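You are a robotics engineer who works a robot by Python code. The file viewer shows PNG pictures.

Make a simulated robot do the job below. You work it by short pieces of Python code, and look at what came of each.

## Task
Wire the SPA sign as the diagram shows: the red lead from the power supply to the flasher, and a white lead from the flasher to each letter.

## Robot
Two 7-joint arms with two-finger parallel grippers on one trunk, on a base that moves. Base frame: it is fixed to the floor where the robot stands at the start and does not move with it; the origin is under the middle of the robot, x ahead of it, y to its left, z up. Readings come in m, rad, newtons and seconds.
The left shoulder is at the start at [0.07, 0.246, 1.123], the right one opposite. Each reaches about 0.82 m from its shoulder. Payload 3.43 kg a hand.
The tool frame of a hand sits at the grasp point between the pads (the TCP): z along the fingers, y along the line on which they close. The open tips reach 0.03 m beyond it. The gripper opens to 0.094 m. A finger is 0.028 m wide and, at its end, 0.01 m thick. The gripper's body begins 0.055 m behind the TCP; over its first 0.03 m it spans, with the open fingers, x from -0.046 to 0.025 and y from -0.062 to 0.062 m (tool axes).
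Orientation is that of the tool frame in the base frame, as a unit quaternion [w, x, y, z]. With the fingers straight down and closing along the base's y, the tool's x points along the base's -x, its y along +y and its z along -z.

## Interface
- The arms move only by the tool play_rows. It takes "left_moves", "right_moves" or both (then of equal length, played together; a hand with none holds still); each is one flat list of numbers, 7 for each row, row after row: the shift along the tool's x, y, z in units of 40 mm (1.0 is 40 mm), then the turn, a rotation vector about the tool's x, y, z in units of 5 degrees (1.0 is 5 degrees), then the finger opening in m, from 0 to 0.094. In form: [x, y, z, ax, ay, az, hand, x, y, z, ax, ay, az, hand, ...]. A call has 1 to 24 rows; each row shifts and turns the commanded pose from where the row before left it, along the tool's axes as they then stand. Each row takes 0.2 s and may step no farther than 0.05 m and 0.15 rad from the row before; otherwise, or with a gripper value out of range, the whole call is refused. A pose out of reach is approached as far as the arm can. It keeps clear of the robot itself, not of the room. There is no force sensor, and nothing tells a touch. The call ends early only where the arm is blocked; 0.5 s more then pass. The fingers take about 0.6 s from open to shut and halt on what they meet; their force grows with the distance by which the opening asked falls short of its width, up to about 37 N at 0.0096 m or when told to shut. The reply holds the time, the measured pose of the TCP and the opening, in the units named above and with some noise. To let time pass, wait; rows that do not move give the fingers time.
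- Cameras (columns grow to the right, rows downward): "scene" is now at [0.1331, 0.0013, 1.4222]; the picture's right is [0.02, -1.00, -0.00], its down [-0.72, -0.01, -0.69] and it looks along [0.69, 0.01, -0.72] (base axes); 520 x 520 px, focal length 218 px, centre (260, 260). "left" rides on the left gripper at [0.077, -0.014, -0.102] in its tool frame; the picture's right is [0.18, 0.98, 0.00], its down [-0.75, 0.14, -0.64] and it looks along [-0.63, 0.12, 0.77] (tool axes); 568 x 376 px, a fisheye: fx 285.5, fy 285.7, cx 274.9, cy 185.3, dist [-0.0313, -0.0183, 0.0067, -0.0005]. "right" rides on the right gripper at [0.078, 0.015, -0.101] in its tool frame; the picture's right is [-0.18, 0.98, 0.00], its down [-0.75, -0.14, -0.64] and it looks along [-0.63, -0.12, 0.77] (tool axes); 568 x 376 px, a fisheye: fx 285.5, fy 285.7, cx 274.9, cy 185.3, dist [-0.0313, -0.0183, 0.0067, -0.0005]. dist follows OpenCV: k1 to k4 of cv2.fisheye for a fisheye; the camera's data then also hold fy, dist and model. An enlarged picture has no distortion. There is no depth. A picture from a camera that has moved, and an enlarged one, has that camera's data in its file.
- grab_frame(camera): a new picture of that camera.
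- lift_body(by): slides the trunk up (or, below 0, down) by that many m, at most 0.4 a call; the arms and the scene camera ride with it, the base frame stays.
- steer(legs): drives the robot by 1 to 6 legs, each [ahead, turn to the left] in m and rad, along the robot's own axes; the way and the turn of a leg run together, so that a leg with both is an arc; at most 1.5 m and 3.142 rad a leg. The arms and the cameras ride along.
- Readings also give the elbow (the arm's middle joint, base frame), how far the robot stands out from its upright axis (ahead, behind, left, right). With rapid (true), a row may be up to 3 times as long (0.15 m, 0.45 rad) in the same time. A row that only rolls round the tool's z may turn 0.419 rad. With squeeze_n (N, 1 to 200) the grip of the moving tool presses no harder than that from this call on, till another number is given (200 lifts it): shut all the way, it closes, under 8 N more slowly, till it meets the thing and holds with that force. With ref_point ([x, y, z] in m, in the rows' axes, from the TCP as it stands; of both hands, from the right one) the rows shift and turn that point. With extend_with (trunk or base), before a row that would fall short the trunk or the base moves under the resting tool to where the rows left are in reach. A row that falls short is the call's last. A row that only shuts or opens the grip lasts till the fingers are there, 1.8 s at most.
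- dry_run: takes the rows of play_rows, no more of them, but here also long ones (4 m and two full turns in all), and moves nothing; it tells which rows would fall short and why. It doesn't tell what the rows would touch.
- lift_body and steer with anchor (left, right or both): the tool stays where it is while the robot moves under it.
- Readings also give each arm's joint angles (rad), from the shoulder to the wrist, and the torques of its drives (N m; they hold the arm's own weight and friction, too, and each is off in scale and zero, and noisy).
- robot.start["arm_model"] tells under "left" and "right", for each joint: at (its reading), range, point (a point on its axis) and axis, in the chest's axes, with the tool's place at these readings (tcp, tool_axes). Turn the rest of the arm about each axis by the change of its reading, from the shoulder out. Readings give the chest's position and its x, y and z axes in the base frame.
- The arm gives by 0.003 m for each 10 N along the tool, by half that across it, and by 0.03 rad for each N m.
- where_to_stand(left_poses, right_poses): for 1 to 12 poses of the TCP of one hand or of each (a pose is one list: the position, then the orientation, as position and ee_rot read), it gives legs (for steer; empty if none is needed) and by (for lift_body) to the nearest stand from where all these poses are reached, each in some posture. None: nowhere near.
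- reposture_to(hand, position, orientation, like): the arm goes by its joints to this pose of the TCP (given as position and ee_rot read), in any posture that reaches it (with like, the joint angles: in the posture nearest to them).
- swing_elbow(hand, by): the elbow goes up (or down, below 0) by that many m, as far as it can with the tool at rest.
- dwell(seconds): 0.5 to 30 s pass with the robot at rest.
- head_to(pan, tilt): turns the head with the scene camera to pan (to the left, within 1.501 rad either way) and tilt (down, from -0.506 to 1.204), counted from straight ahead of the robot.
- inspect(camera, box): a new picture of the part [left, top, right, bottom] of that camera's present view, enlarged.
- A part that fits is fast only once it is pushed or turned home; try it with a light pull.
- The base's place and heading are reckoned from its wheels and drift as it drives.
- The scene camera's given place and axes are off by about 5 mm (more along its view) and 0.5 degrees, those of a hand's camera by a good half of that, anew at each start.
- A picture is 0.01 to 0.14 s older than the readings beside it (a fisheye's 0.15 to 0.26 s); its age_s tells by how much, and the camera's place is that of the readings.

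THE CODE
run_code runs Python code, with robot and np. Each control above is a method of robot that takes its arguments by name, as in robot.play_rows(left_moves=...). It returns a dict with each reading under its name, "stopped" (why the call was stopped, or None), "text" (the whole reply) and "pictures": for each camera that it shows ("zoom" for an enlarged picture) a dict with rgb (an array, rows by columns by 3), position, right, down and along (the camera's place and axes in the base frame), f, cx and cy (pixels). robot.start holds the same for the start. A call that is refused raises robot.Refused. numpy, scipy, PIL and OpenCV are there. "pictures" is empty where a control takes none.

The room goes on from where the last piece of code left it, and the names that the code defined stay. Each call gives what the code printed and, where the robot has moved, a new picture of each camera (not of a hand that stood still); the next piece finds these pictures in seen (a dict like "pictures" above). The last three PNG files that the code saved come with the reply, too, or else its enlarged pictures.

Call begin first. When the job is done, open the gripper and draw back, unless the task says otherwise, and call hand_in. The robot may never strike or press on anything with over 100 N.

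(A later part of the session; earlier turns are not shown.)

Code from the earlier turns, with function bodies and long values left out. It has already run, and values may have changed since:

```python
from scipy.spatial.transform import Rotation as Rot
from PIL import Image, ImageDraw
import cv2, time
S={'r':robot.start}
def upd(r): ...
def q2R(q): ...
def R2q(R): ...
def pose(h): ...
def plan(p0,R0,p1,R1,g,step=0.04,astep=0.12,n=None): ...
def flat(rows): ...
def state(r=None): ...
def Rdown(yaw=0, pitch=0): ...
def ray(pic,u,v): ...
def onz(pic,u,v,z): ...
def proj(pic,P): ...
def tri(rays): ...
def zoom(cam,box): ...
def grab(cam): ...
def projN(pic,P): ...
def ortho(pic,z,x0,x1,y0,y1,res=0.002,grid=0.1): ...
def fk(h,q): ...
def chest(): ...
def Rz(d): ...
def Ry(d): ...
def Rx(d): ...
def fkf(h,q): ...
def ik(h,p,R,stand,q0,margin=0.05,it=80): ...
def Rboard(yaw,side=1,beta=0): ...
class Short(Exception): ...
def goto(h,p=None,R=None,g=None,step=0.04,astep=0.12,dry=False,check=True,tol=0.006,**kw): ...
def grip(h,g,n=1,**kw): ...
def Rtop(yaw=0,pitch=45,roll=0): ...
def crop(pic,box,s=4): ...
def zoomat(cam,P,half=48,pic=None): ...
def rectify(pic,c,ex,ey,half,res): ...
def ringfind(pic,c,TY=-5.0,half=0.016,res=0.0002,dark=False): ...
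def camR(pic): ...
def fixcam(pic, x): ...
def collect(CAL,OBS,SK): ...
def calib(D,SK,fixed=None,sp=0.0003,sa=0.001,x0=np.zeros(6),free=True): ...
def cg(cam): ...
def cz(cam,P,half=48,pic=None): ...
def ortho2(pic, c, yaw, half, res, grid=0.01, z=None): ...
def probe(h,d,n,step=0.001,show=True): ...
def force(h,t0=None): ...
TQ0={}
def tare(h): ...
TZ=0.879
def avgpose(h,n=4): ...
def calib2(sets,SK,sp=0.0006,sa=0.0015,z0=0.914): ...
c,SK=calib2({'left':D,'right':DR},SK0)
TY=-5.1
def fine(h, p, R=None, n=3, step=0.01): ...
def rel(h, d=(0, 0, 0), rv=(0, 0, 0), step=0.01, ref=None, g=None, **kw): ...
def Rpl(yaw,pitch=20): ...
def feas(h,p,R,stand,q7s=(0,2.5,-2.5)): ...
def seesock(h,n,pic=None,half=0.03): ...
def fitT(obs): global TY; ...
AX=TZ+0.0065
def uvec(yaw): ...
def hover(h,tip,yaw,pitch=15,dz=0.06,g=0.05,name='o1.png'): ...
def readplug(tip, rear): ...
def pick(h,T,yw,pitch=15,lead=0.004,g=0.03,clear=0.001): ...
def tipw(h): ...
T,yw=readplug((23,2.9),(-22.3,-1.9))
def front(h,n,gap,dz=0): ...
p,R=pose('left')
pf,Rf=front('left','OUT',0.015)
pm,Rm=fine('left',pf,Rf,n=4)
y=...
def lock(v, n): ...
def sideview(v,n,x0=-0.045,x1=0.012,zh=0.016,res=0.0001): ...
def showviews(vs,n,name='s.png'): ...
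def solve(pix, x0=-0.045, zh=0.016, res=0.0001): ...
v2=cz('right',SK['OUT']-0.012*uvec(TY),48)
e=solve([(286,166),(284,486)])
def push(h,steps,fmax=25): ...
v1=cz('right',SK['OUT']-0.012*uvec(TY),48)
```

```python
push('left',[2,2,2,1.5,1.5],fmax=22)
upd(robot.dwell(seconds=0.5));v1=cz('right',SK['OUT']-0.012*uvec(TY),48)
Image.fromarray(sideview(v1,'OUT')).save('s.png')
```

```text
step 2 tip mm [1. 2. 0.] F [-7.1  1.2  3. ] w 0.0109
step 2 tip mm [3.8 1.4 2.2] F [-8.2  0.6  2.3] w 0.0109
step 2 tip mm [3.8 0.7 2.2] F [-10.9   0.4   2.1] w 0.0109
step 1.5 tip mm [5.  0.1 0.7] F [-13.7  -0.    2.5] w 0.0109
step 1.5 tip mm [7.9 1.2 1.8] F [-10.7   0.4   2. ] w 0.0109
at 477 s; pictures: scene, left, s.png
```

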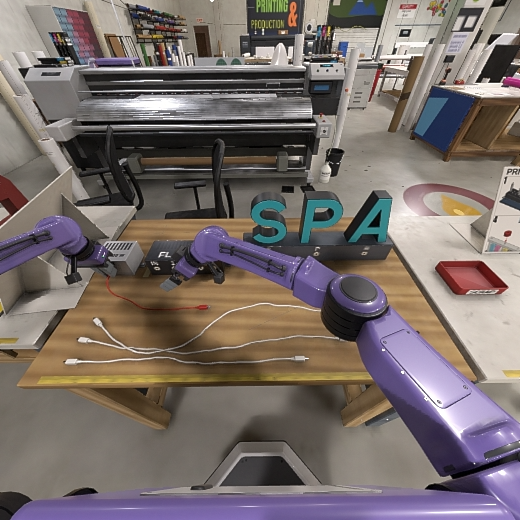

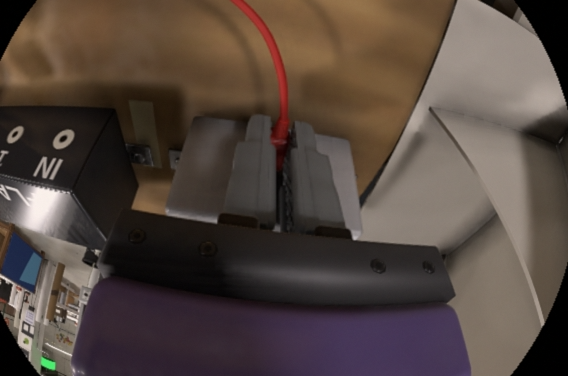

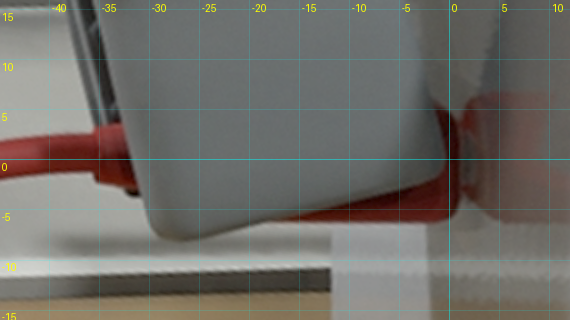

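```python
push('left',[1.5,1.5],fmax=25)
def tipavg(h,n=3):
    p,R,_=avgpose(h,n);return Rz(-TY)@(p+R@S['tip_'+h]-SK[S['vn']])*1000
print('home',np.round(tipavg('left'),1))
va=cz('right',SK['OUT']-0.012*uvec(TY),48)
push('left',[-2,-2,-1.5,-1.5,-1])
print('pulled',np.round(tipavg('left'),1))
vb=cz('right',SK['OUT']-0.012*uvec(TY),48)
Image.fromarray(np.vstack([sideview(va,'OUT'),sideview(vb,'OUT')])).save('s.png')
```

```text
step 1.5 tip mm [8.4 0.8 1.8] F [-11.3  -0.1   2.4] w 0.0109
step 1.5 tip mm [8.5 0.9 1.8] F [-13.8  -0.5   1.8] w 0.0109
home [8.5 0.9 1.8]
step -2 tip mm [8.5 0.9 1.9] F [-8.4  0.2 -0.3] w 0.0109
step -2 tip mm [8.4 0.8 1.9] F [-4.5  1.5 -0.2] w 0.0109
step -1.5 tip mm [8.4 0.7 1.8] F [0.4 2.7 0.2] w 0.0109
step -1.5 tip mm [8.4 0.8 1.8] F [ 5.5  3.2 -0.2] w 0.0109
step -1 tip mm [8.5 0.8 1.9] F [5.  1.6 0.6] w 0.0109
pulled [8.4 0.9 1.9]
at 484 s; pictures: scene, s.png
```

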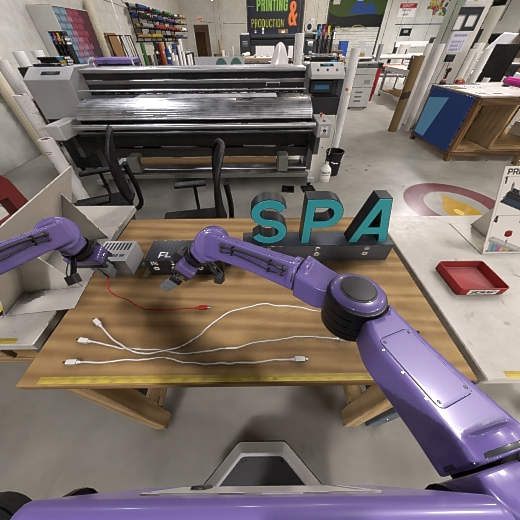

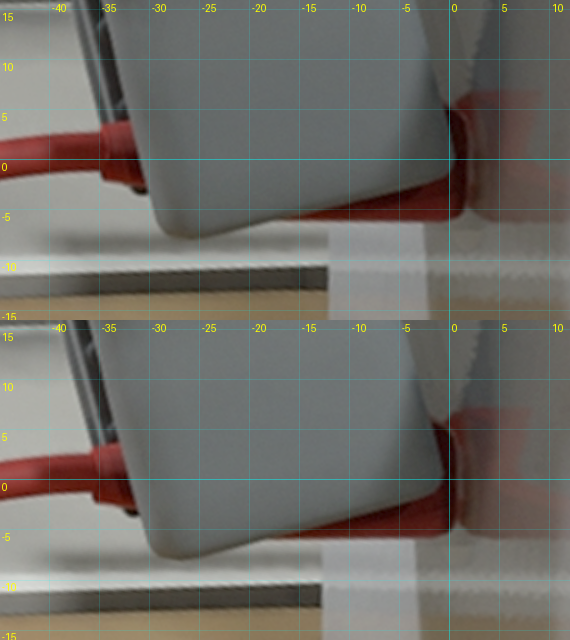

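```python
push('left',[2.5])
def release(h):
    grip(h,0.018);grip(h,0.028)
    rel(h,-0.004*uvec(TY)+[0,0,0.02],step=0.01);rel(h,-0.02*uvec(TY)+[0,0,0.04],step=0.02)
release('left')
upd(robot.dwell(seconds=0.6));va=cz('right',SK['OUT']-0.012*uvec(TY),48)
Image.fromarray(sideview(va,'OUT')).save('s.png')
goto('right',[0.72,-0.25,1.05],Rdown(50,20))
goto('left',[0.76,0.2,1.06],Rdown(-40,5),g=0.094);upd(robot.dwell(seconds=0.6))
ortho(cg('left'),AX,0.55,0.95,-0.15,0.45,res=0.0008,grid=0.05).save('o1.png')
```

```text
step 2.5 tip mm [8.4 0.9 1.8] F [1.3 1.4 1.4] w 0.0109
width 0.0178
width 0.0279
at 493 s; pictures: scene, right, left, s.png, o1.png
```

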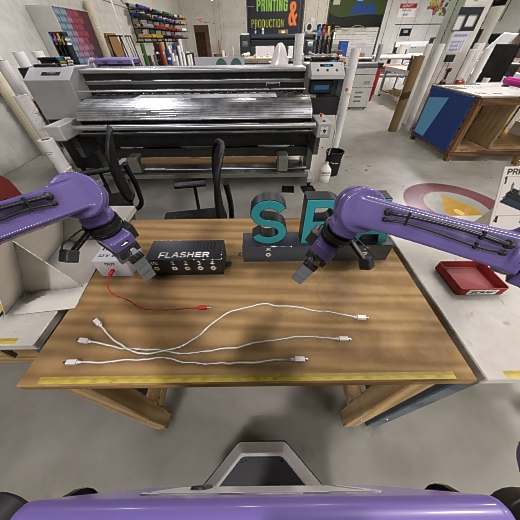

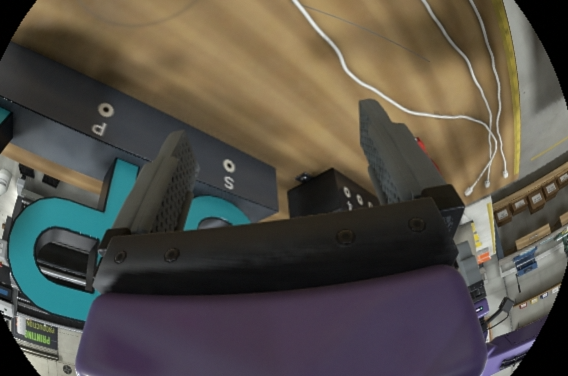

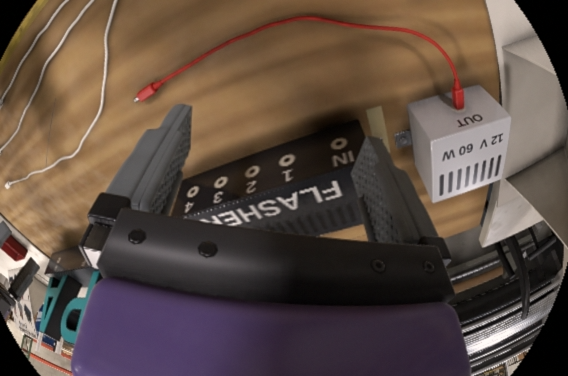

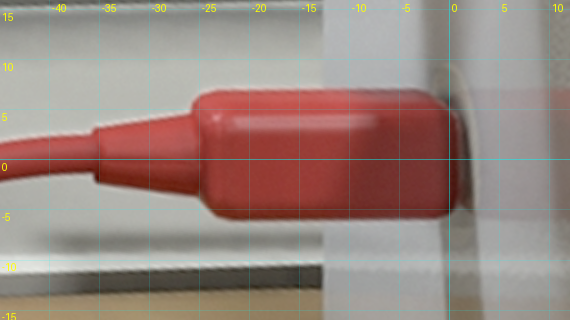

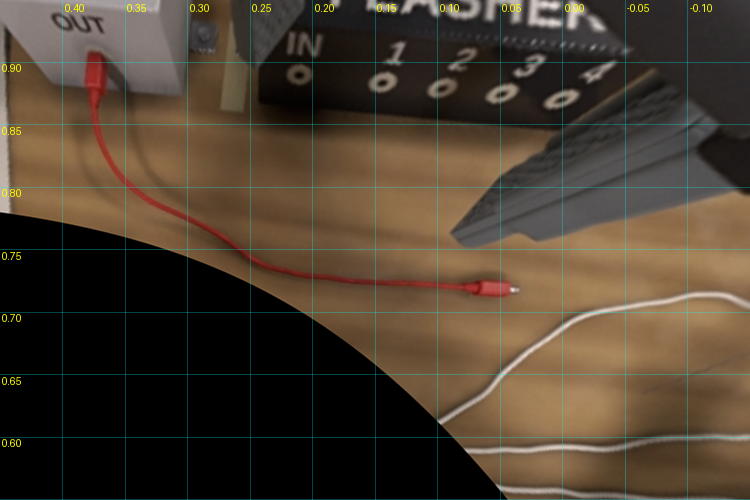

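```python
hover('left',np.array([0.718,0.035]),-92)
```

```text
[2.028, 0.705, 1.033, 1.787, -0.805, -1.438, -0.171]
at 496 s; pictures: scene, left, o1.png
```

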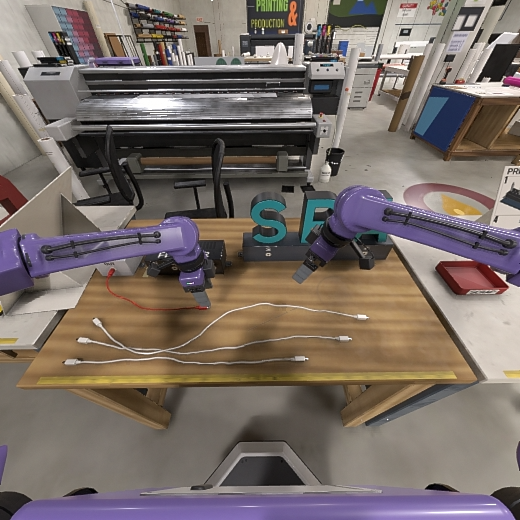

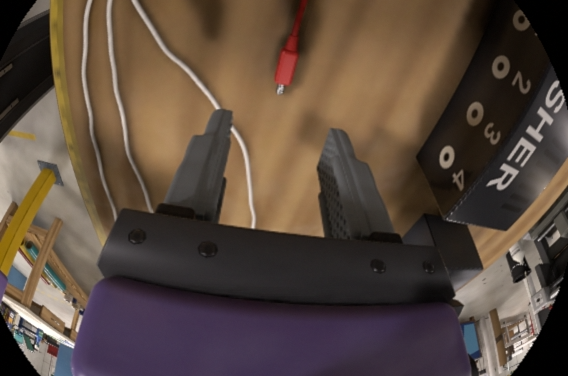

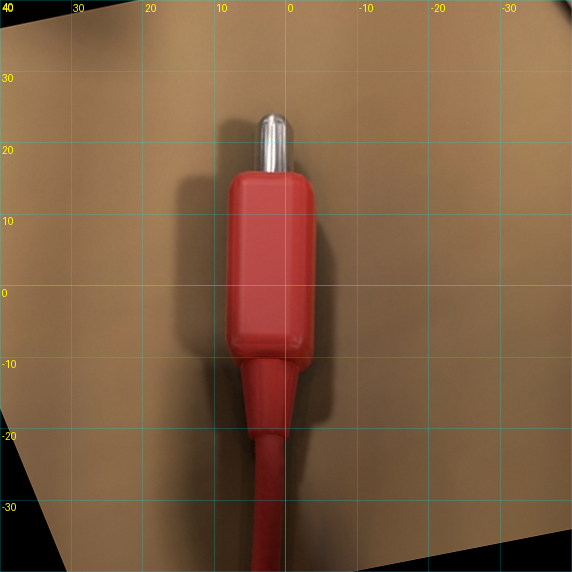

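```python
T,yw=readplug((24,1.6),(-21.2,2.3))
pick('left',T,yw)
p,R=pose('left')
goto('left',p+[0,0.01,0.035],R,step=0.015)
goto('left',[0.77,0.15,0.95],Rdown(-35,15),step=0.015,astep=0.08)
def approach(h,n,gap=0.013):
    pf,Rf=front(h,n,gap,dz=0.001)
    goto(h,pf-0.02*uvec(TY)+[0,0,0.005],Rf,step=0.015,astep=0.08)
    pm,Rm=fine(h,pf,Rf,n=1);rel(h,pf-pm,Rot.from_matrix(Rf@Rm.T).as_rotvec());S['vn']=n
approach('left','IN')
n='IN'
goto('right',[0.70,0.02,1.01],Rdown(52,35));upd(robot.dwell(seconds=0.6))
v2=cz('right',SK[n]-0.012*uvec(TY),48)
goto('right',[0.80,0.04,0.97],Rdown(75,40));upd(robot.dwell(seconds=0.6))
v1=cz('right',SK[n]-0.012*uvec(TY),48)
showviews([v1,v2],n);print(tipavg('left',1))
```

```text
tip [0.7195 0.0329 0.8855] yaw -92.9 len 0.0452
force [-0.1 -0.4  0.6]
err mm [-1.5  2.6  1.4]
width 0.0109
tip in tool [-0.0284  0.      0.0371]
Traceback (most recent call last):
  File "code76", line 14, in <module>
    goto('right',[0.80,0.04,0.97],Rdown(75,40));upd(robot.dwell(seconds=0.6))
    ~~~~^^^^^^^^^^^^^^^^^^^^^^^^^^^^^^^^^^^^^^^
  File "code20", line 20, in goto
    if e>tol or a>0.04: raise Short('off %s %s %.3f'%(h,np.round(p2-p,4),a))
                        ^^^^^^^^^^^^^^^^^^^^^^^^^^^^^^^^^^^^^^^^^^^^^^^^^^^^
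Short: off right [-0.0077 -0.005   0.001 ] 0.006
at 515 s; pictures: scene, right, left, 670_zoom.png
```

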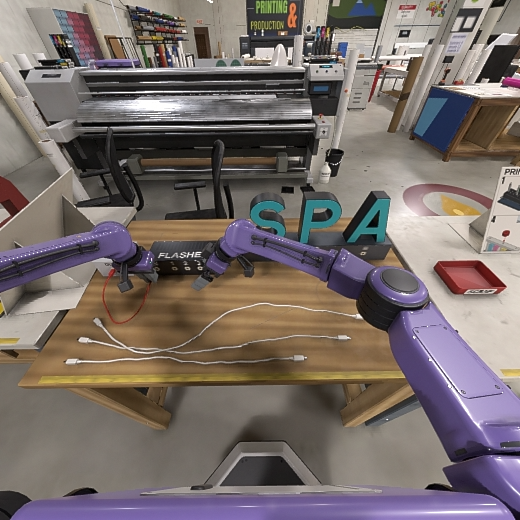

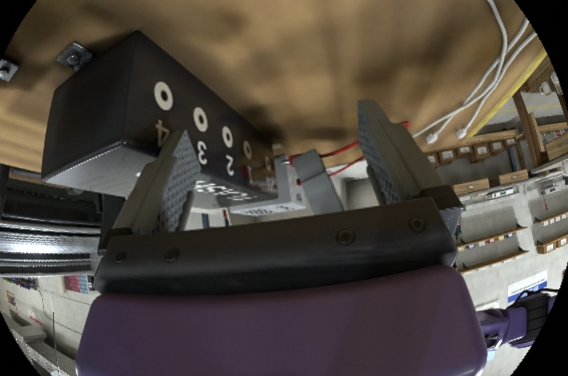

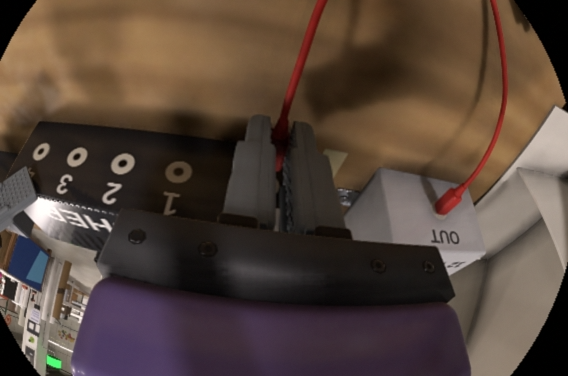

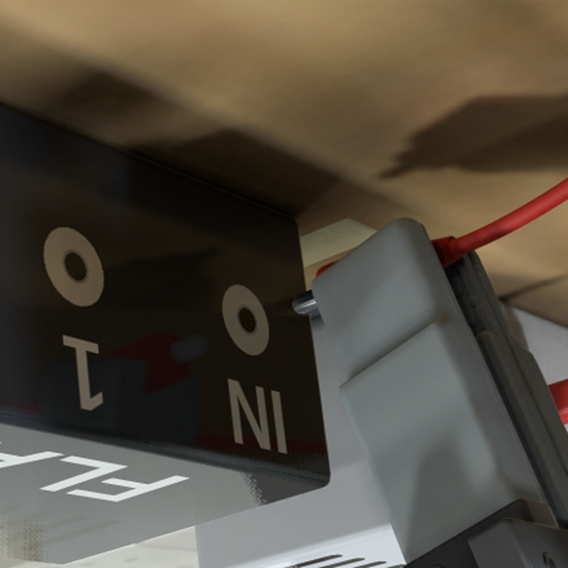

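```python
t_b=np.array(S['r']['right_joint torques'])
rel('right',[-0.03,-0.005,0.0]);upd(robot.dwell(seconds=0.6));state()
TQ0['right']=list(t_b);print('force had been about',np.round(-force('right'),1))
v1=cz('right',SK[n]-0.012*uvec(TY),48)
showviews([v1,v2],n);print(tipavg('left',1))
```

```text
left [0.8196 0.2189 0.9438] [ 0.13   0.045  0.99  -0.008] w 0.0109 elb [0.4883, 0.3776, 1.2304]
right [0.7677 0.0354 0.9674] [ 0.269 -0.574  0.746  0.207] w 0.0937 elb [0.5403, -0.3524, 1.1399]
t 516.7 base [0.2065, -0.0677, -0.092] chest [0.2051, -0.0694, 1.1591]
force had been about [-11.8  -5.9   3.8]
IN match 0.93 shift mm [ 0.6 -0.2  0.2]
IN match 0.97 shift mm [ 0.  -1.  -2.1]
[-13.64255918   0.8999255    1.15514981]
at 517 s; pictures: scene, right, left, s.png
```

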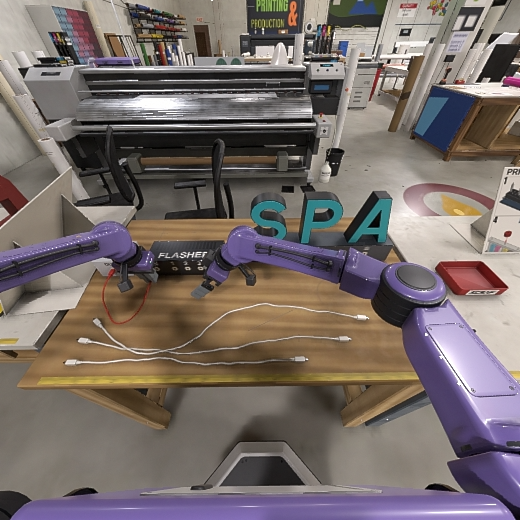

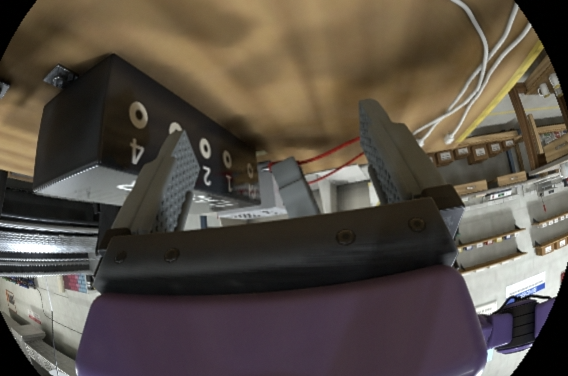

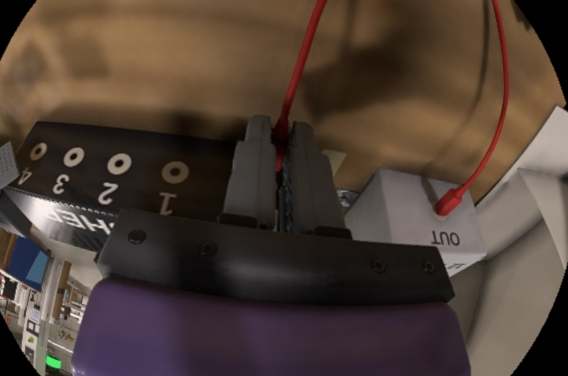

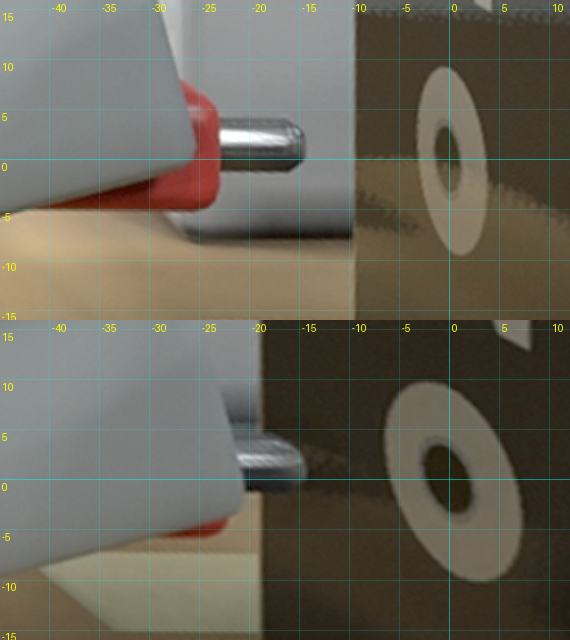

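```python
e=solve([(280,144),(277,463)])
def insert(h,e,ygain=0.7):
    u=uvec(TY);n=S['vn']
    rel(h,Rz(TY)@np.array([-e[0]-0.006,-e[1]*ygain,-e[2]]));rel(h,0.002*u);tare(h)
    t0=tipavg(h,1)[0];cmd=-4.0;log=[]
    for s in[2,2,2,2,2,2,2,1.5,1.5,1.5,1.5,1.5]:
        rel(h,u*s*0.001);cmd+=s;f=Rz(-TY)@force(h);t=(Rz(-TY)@(tipw(h)-SK[n]))*1000;x=t[0]-t0-4
        print('cmd',cmd,'depth %.1f'%x,np.round(t[1:],1),'F',np.round(f,1),S['r'][h+'_gripper_width'])
        if np.linalg.norm(f)>24 or (x<5.5 and cmd-x>7) or (x>7.5 and cmd-x>5.5):break
    S['over']=cmd-x;return x
x=insert('left',e)
upd(robot.dwell(seconds=0.5));va=cz('right',SK[n]-0.012*uvec(TY),48);Image.fromarray(sideview(va,n)).save('s.png')
```

```text
tip rel. socket (ahead,left,up) mm [-14.25   0.78   1.37] [0.0, 0.0]
cmd -2.0 depth -0.5 [0.1 0.9] F [ 0.4 -0.1 -0.1] 0.0109
cmd 0.0 depth 1.1 [1.4 0.1] F [ 4.3 -1.1 -4. ] 0.0109
cmd 2.0 depth 3.4 [1.2 0.7] F [-1.2 -0.7 -2.6] 0.0109
cmd 4.0 depth 3.9 [-0.3  1.6] F [-2.5 -0.9 -3. ] 0.0109
cmd 6.0 depth 4.9 [0.9 1.1] F [-4.2 -0.6 -1. ] 0.0109
cmd 8.0 depth 5.4 [0.5 1.4] F [-5.  -0.9 -2.7] 0.0109
cmd 10.0 depth 8.6 [0.1 0.9] F [-6.1 -1.  -1.7] 0.0109
cmd 11.5 depth 8.3 [0.1 0.8] F [-5.9 -1.2 -1.8] 0.0109
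cmd 13.0 depth 10.6 [-0.9  1.1] F [-7.5 -0.8 -1.6] 0.0109
cmd 14.5 depth 10.6 [-0.8  1.1] F [-8.9 -0.9 -2.3] 0.0109
cmd 16.0 depth 10.6 [-0.8  1.1] F [-12.6  -1.   -2.8] 0.0109
cmd 17.5 depth 10.6 [-0.8  1. ] F [-15.   -1.   -2.9] 0.0109
at 526 s; pictures: scene, left, s.png
```

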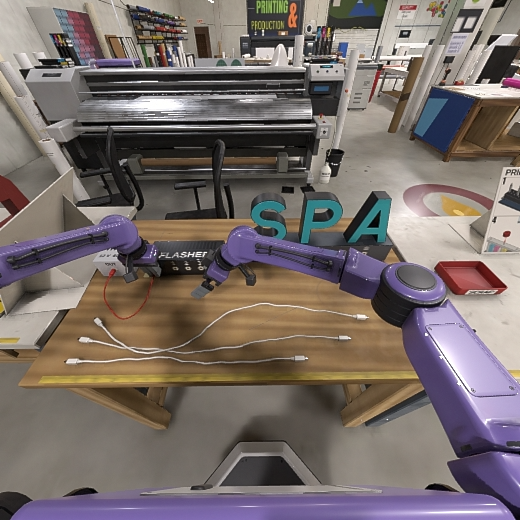

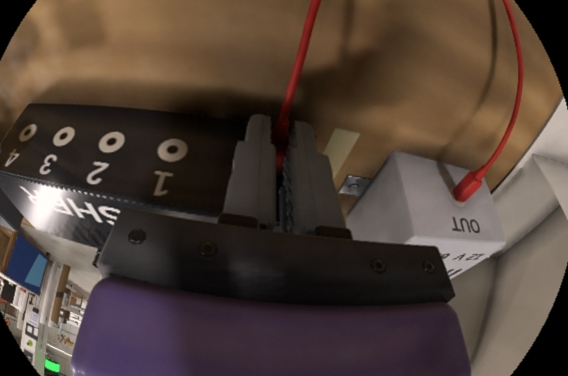

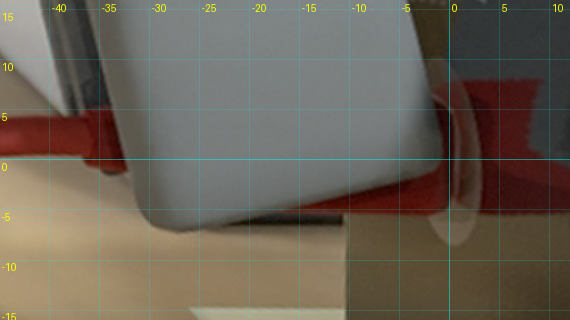

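```python
def pulltest(h):
    u=uvec(TY);a=tipavg(h,1)[0]
    rel(h,-u*(S['over']-1)*0.001);tare(h)
    rel(h,-u*0.0035);f=Rz(-TY)@force(h);b=tipavg(h,1)[0]
    print('pull: moved %.1f mm, F'%(b-a),np.round(f,1));rel(h,u*0.003);return b-a
d=pulltest('left');assert d>-1.5
release('left')
upd(robot.dwell(seconds=0.6));va=cz('right',SK[n]-0.012*uvec(TY),48);Image.fromarray(sideview(va,n)).save('s.png')
goto('right',[0.70,-0.25,1.05],Rdown(50,20))
goto('left',[0.72,0.28,1.05],Rdown(20,5),g=0.05)
hover('left',np.array([0.712,0.36]),48)
```

```text
pull: moved -0.1 mm, F [10.3 -1.2 -0.3]
width 0.0178
width 0.028
[2.618, 1.377, 0.442, 1.775, -0.988, -1.712, 1.758]
at 538 s; pictures: scene, right, left, s.png, o1.png
```

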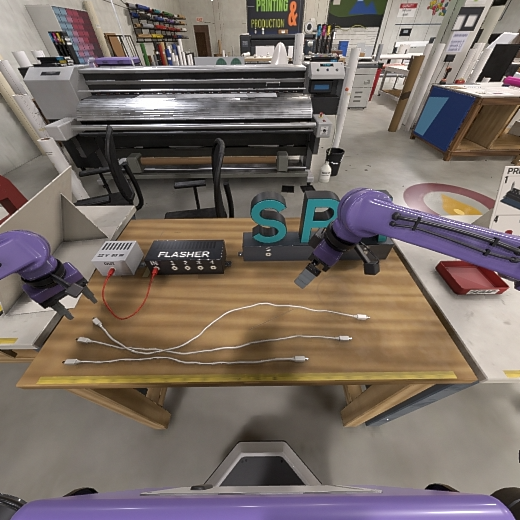

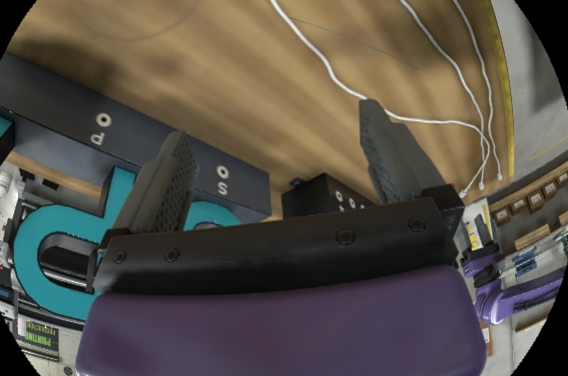

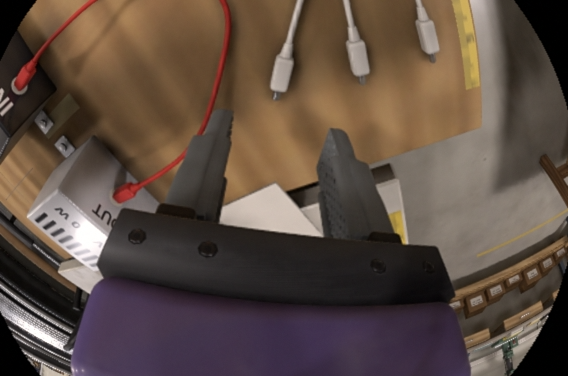

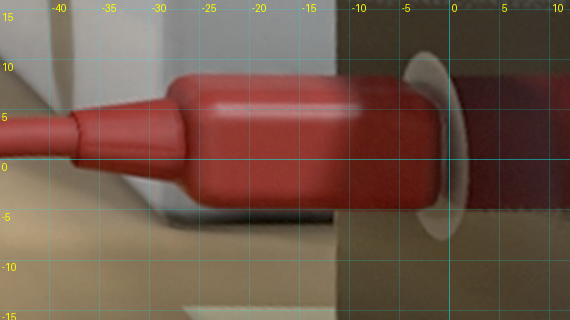

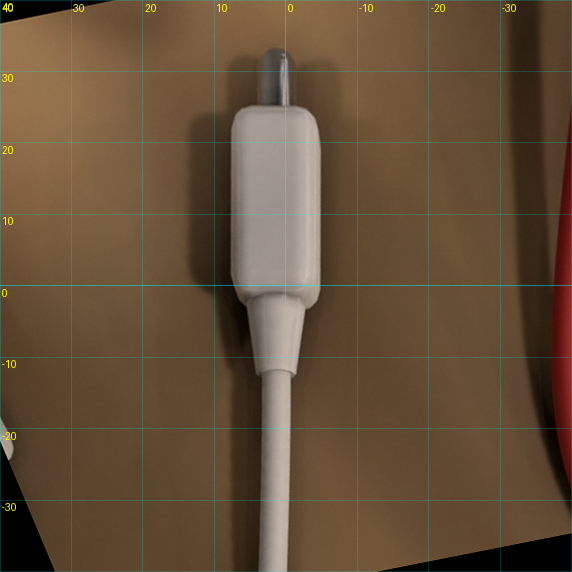

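```python
T,yw=readplug((33.3,1.3),(-12,1.2))
pick('left',T,yw)
p,R=pose('left')
goto('left',p+[0,-0.02,0.08],R,step=0.015)
goto('left',[0.76,0.20,1.04],Rdown(25,15),step=0.015,astep=0.08)
goto('left',[0.78,0.09,0.98],Rdown(0,15),step=0.015,astep=0.08)
n='3';approach('left',n)
def sideviews(o,n,sg,gap=0.012,d1=0.2):
    # o: watching hand; sg=+1 if it watches from the right
    def at(X,Y,z): return np.r_[(SK[n]+Rz(TY)@[X,-sg*Y,0])[:2],z]
    goto(o,at(-0.155,d1-0.02,1.01),Rdown(TY+sg*57,35));upd(robot.dwell(seconds=0.6))
    v2=cz(o,SK[n]-gap*uvec(TY),48)
    goto(o,at(-0.095,d1-0.02,0.975),Rdown(TY+sg*80,40),step=0.02);upd(robot.dwell(seconds=0.6))
    v1=cz(o,SK[n]-gap*uvec(TY),48)
    showviews([v1,v2],n)
sideviews('right',n,1);print(tipavg('left',1))
```

```text
tip [0.7186 0.3693 0.8855] yaw 48.1 len 0.0453
force [-0.7  0.7  1.7]
err mm [-0.7 -0.1  0.3]
width 0.0107
tip in tool [-0.0266  0.      0.0356]
3 match 0.95 shift mm [ 0.5 -0.9 -1.8]
3 match 0.97 shift mm [-0.3 -0.9 -2.3]
[-12.04100197   0.2331171    0.63304124]
at 559 s; pictures: scene, right, left, s.png
```

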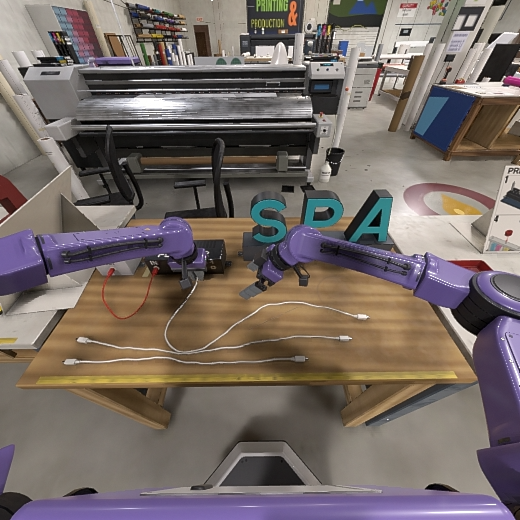

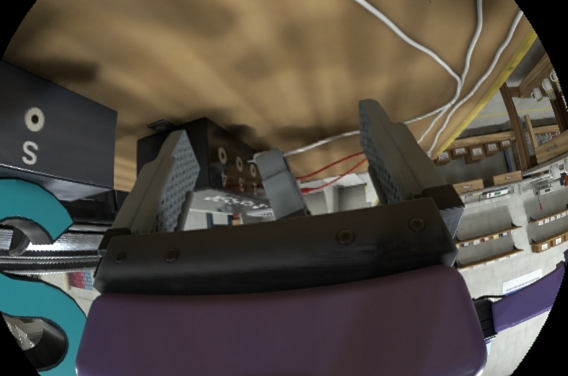

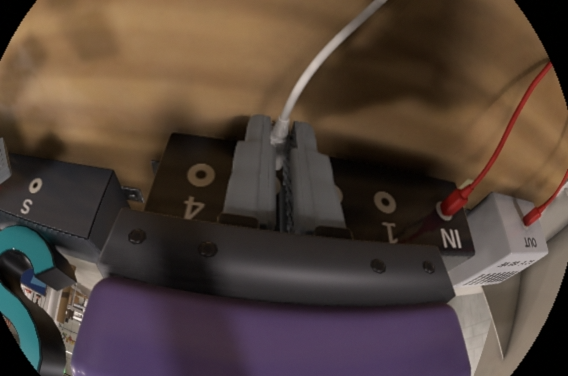

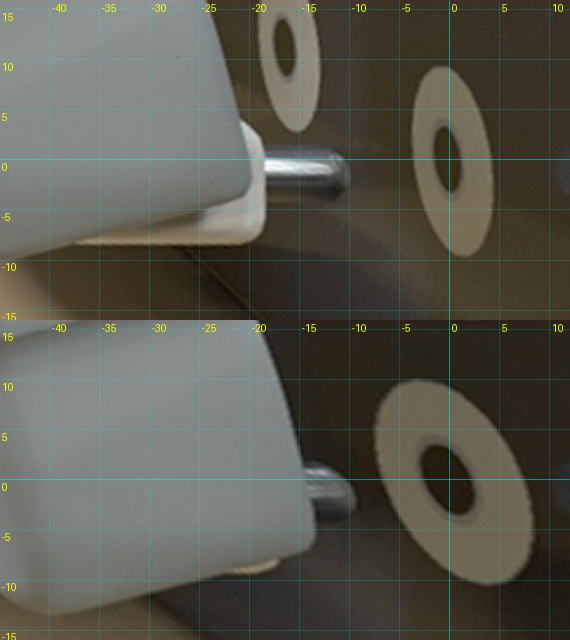

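```python
e=solve([(322,174),(324,492)])
x=insert('left',e)
upd(robot.dwell(seconds=0.5));va=cz('right',SK[n]-0.012*uvec(TY),48);Image.fromarray(sideview(va,n)).save('s.png')
```

```text
tip rel. socket (ahead,left,up) mm [-10.35  -0.26  -1.2 ] [0.0001, 0.0001]
cmd -2.0 depth -2.2 [1.  3.1] F [-0.   0.1 -0.1] 0.0107
cmd 0.0 depth -0.5 [0.2 2. ] F [ 0.   0.1 -0.2] 0.0107
cmd 2.0 depth 1.5 [-0.2  1.9] F [-0.4  0.5 -0.1] 0.0107
cmd 4.0 depth 3.0 [0.7 1.5] F [-1.3  0.3 -0.5] 0.0107
cmd 6.0 depth 3.2 [1.2 2. ] F [-3.3  1.6  0.1] 0.0107
cmd 8.0 depth 4.8 [-0.5  1.6] F [-4.5  0.8 -0.7] 0.0107
cmd 10.0 depth 4.9 [0.5 2.3] F [-6.1  1.9 -0.9] 0.0107
cmd 11.5 depth 4.8 [-0.2  1.5] F [-7.8  1.6 -1.6] 0.0107
cmd 13.0 depth 9.5 [1. 1.] F [-5.2 -0.5 -2.3] 0.0107
cmd 14.5 depth 10.7 [0.5 2.4] F [-7.6  1.3 -1.5] 0.0107
cmd 16.0 depth 10.7 [0.5 2.4] F [-8.9  1.4 -2. ] 0.0107
cmd 17.5 depth 10.7 [0.5 2.3] F [-12.5   0.3  -2.4] 0.0107
at 567 s; pictures: scene, left, s.png
```

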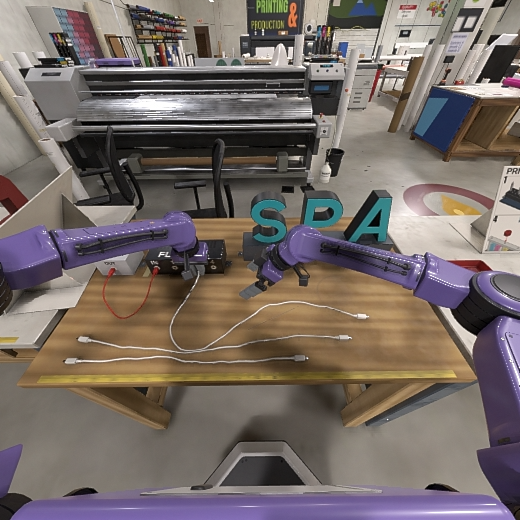

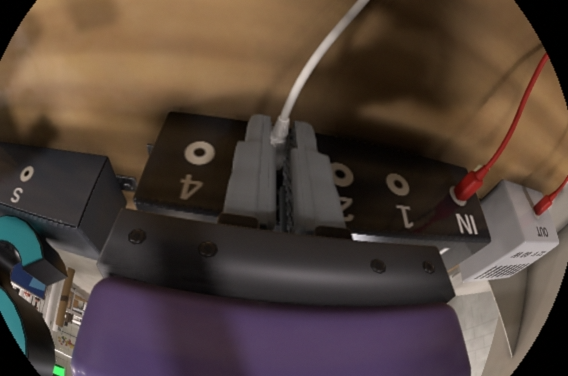

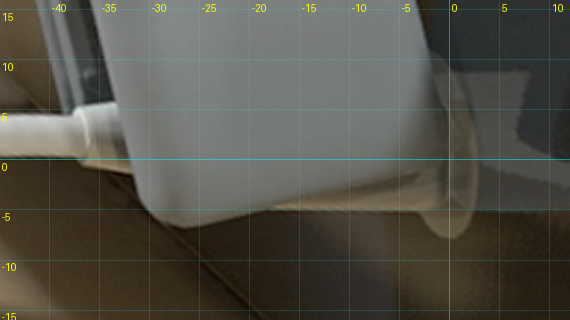

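```python
d=pulltest('left');assert d>-1.5
release('left')
upd(robot.dwell(seconds=0.6));va=cz('right',SK[n]-0.012*uvec(TY),48);Image.fromarray(sideview(va,n)).save('s.png')
goto('left',[0.72,0.15,1.06],Rdown(-40,15),g=0.094)
goto('right',[0.70,-0.25,1.05],Rdown(40,15))
goto('right',[0.66,-0.40,1.05],Rdown(-40,5),g=0.05)
print(S['r']['right_joint angles'])
Pw=onz(cg('scene'),368,317,AX);print(Pw)
goto('right',[0.64,-0.42,0.973],Rdown(-100,5),dry=True)
```

```text
pull: moved -0.1 mm, F [ 7.3 -1.   0.5]
width 0.0179
width 0.0279
[2.351, 1.014, 0.887, 1.909, -0.759, -1.737, 1.89]
[ 0.63104287 -0.42533664  0.8855    ]
every row is in reach
at 580 s; pictures: scene, right, left, s.png
```

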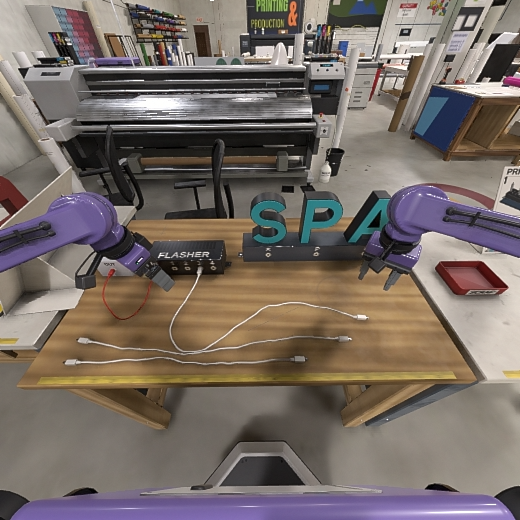

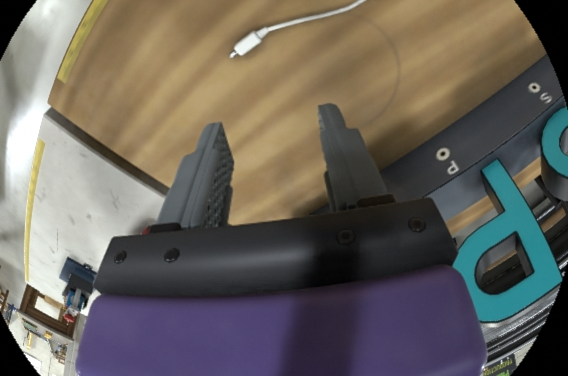

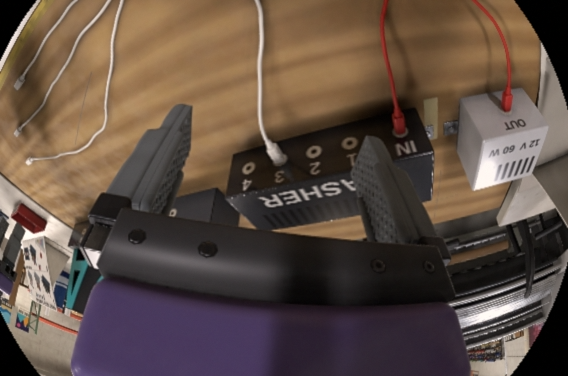

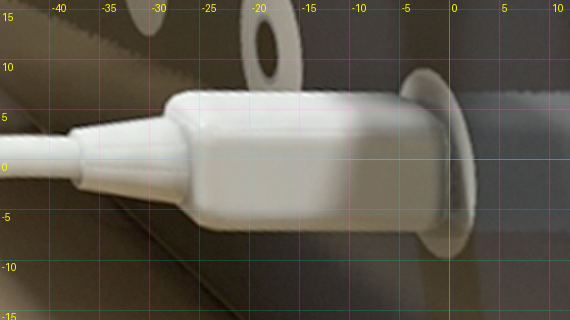

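```python
hover('right',np.array([0.633,-0.425]),-100)
```

```text
[2.386, 1.03, 0.639, 1.967, -0.866, -1.576, 2.829]
at 583 s; pictures: scene, right, o1.png
```

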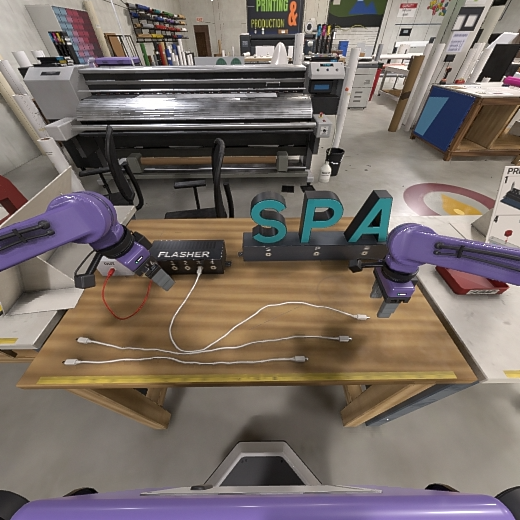

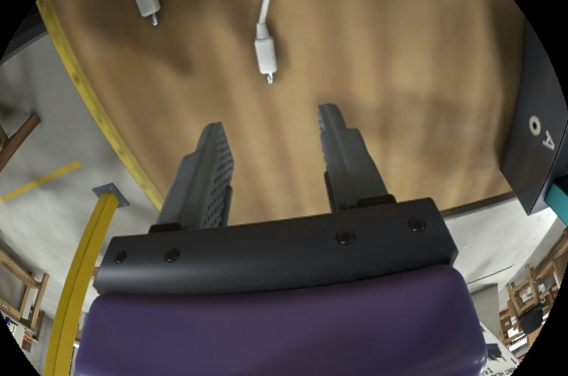

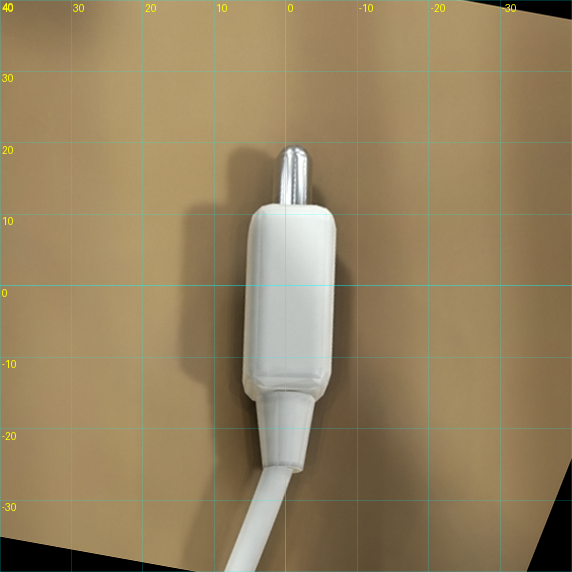

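```python
T,yw=readplug((19.5,-1.3),(-25.7,0.5))
pick('right',T,yw,pitch=20)
p,R=pose('right')
goto('right',p+[0.01,-0.005,0.04],R,step=0.015)
goto('right',[0.72,-0.47,0.96],Rdown(-45,20),step=0.015,astep=0.08)
n='A';approach('right',n)
def at(n,X,Y,z): return np.r_[(SK[n]+Rz(TY)@[X,Y,0])[:2],z]
goto('left',[0.70,-0.05,1.05],Rdown(-70,30))
for d in(0.22,0.26,0.3,0.34):
    if goto('left',at(n,-0.10,d,0.98),Rdown(TY-78,42),dry=True):break
print(d)
```

```text
tip [ 0.6322 -0.4223  0.8855] yaw -102.3 len 0.0452
force [0.9 0.7 0.4]
err mm [-0.7  0.2 -0.1]
width 0.0103
tip in tool [-0.0249  0.      0.0383]
every row is in reach
0.22
at 600 s; pictures: scene, right, left
```

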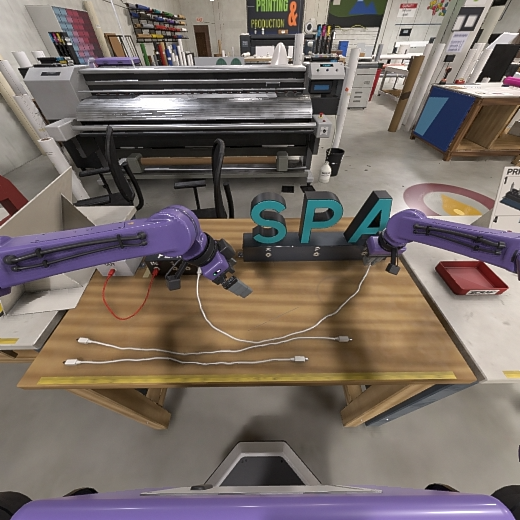

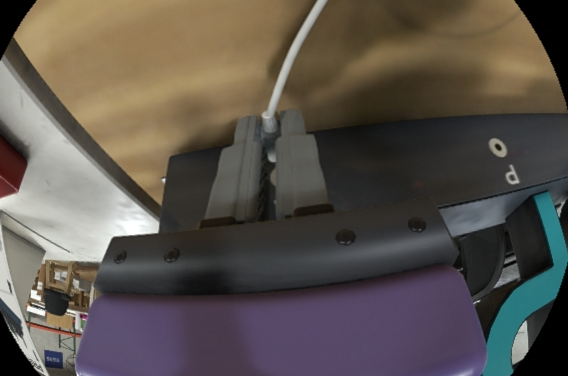

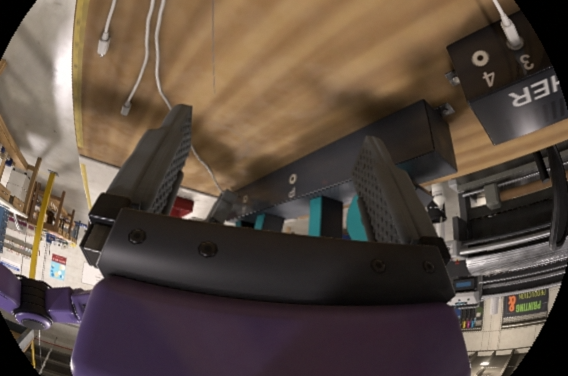

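```python
def sideviews(o,n,sg,d=0.2,gap=0.012,z1=0.98,p1=42):
    goto(o,at(n,-0.165,-sg*(d-0.02),1.015),Rdown(TY+sg*55,36));upd(robot.dwell(seconds=0.6))
    v2=cz(o,SK[n]-gap*uvec(TY),48)
    goto(o,at(n,-0.10,-sg*d,z1),Rdown(TY+sg*78,p1),step=0.02);upd(robot.dwell(seconds=0.6))
    v1=cz(o,SK[n]-gap*uvec(TY),48)
    showviews([v1,v2],n)
sideviews('left',n,-1,d=0.22);print(tipavg('right',1))
```

```text
A match 0.9 shift mm [-0.2  0.2 -0.9]
A match 0.95 shift mm [-0.5 -0.3 -0.2]
[-13.7101674    0.26832269   0.41473581]
at 605 s; pictures: scene, left, s.png
```

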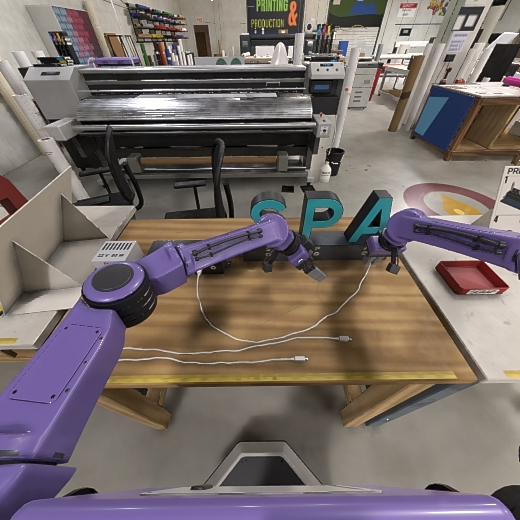

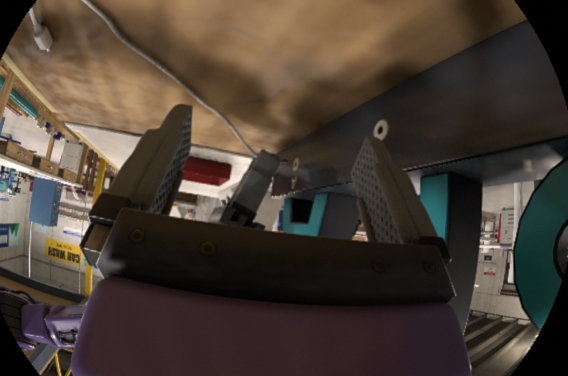

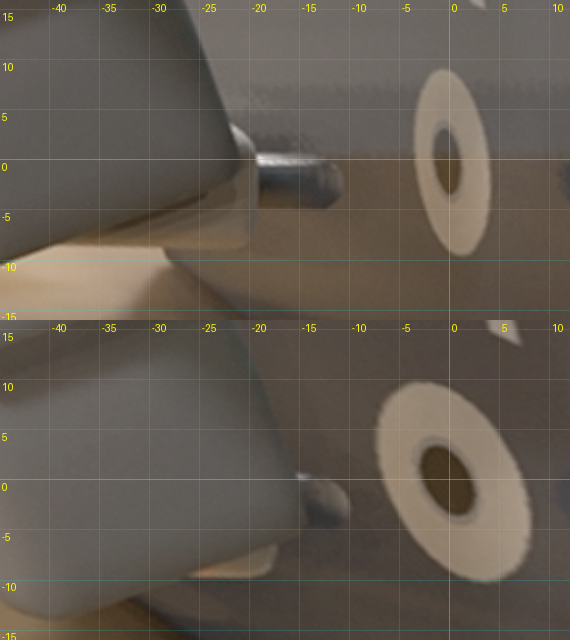

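```python
e=solve([(317,182),(318,503)])
x=insert('right',e)
upd(robot.dwell(seconds=0.5));va=cz('left',SK[n]-0.012*uvec(TY),48);Image.fromarray(sideview(va,n)).save('s.png')
```

```text
tip rel. socket (ahead,left,up) mm [-10.91   0.28  -2.15] [0.0, 0.0]
cmd -2.0 depth -1.7 [2.1 2.4] F [ 0.2  0.1 -0.2] 0.0103
cmd 0.0 depth 1.2 [2.9 3.3] F [ 1.3  0.3 -1. ] 0.0103
cmd 2.0 depth 2.2 [0.6 2.3] F [-0.6 -0.6 -1.9] 0.0103
cmd 4.0 depth 3.3 [0.7 2.3] F [-1.8 -1.1 -2.6] 0.0103
cmd 6.0 depth 3.4 [0.5 1. ] F [-1.7  0.1 -4.4] 0.0103
cmd 8.0 depth 6.3 [0.2 0.6] F [-5.7 -0.3 -3.2] 0.0103
cmd 10.0 depth 7.3 [1.1 2.2] F [-7.3 -0.3 -3.6] 0.0103
cmd 11.5 depth 9.0 [0.9 2. ] F [-6.4 -0.8 -2. ] 0.0103
cmd 13.0 depth 10.9 [0.6 2.3] F [-6.4 -0.9 -2.2] 0.0103
cmd 14.5 depth 11.3 [0.7 2.3] F [-9.3 -0.3 -3.2] 0.0103
cmd 16.0 depth 11.2 [0.6 2.4] F [-12.8  -0.1  -3.6] 0.0103
cmd 17.5 depth 10.4 [0.  2.3] F [-17.3   0.3  -3.5] 0.0103
at 614 s; pictures: scene, right, left, s.png
```

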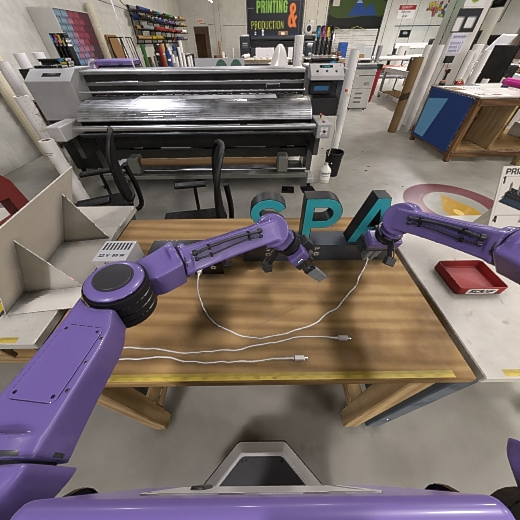

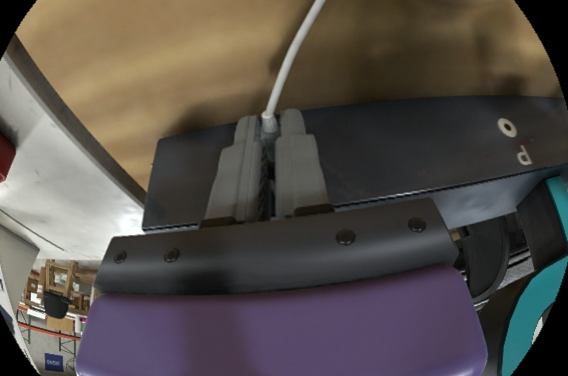

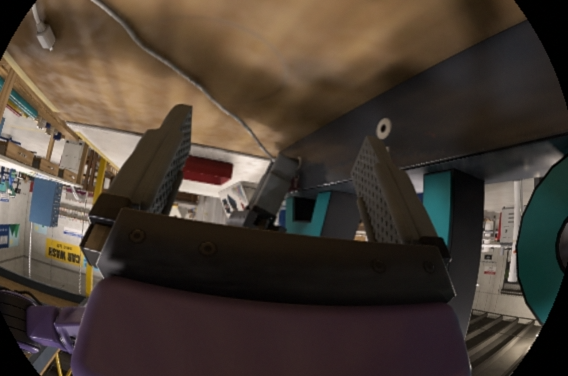

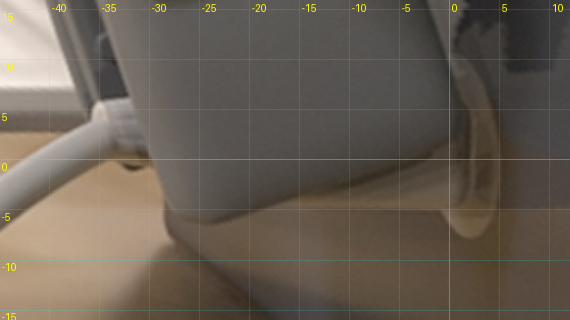

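```python
d=pulltest('right');assert d>-1.5
release('right')
upd(robot.dwell(seconds=0.6));va=cz('left',SK[n]-0.012*uvec(TY),48);Image.fromarray(sideview(va,n)).save('s.png')
goto('left',[0.70,-0.05,1.06],Rdown(-60,25))
goto('right',[0.70,-0.48,1.08],Rdown(10,10),g=0.094)
goto('left',[0.68,0.30,1.06],Rdown(20,5),g=0.05)
upd(robot.dwell(seconds=0.5))
ortho(cg('scene'),TZ+0.003,0.42,1.0,-0.7,0.55,res=0.001,grid=0.05).save('o2.png')
hover('left',np.array([0.655,0.385]),77)
```

```text
pull: moved -0.3 mm, F [ 9.9  0.2 -0.3]
width 0.0176
width 0.0278
[2.499, 1.709, 0.724, 1.927, -1.026, -2.093, 2.407]
at 631 s; pictures: scene, right, left, s.png, o2.png, o1.png
```

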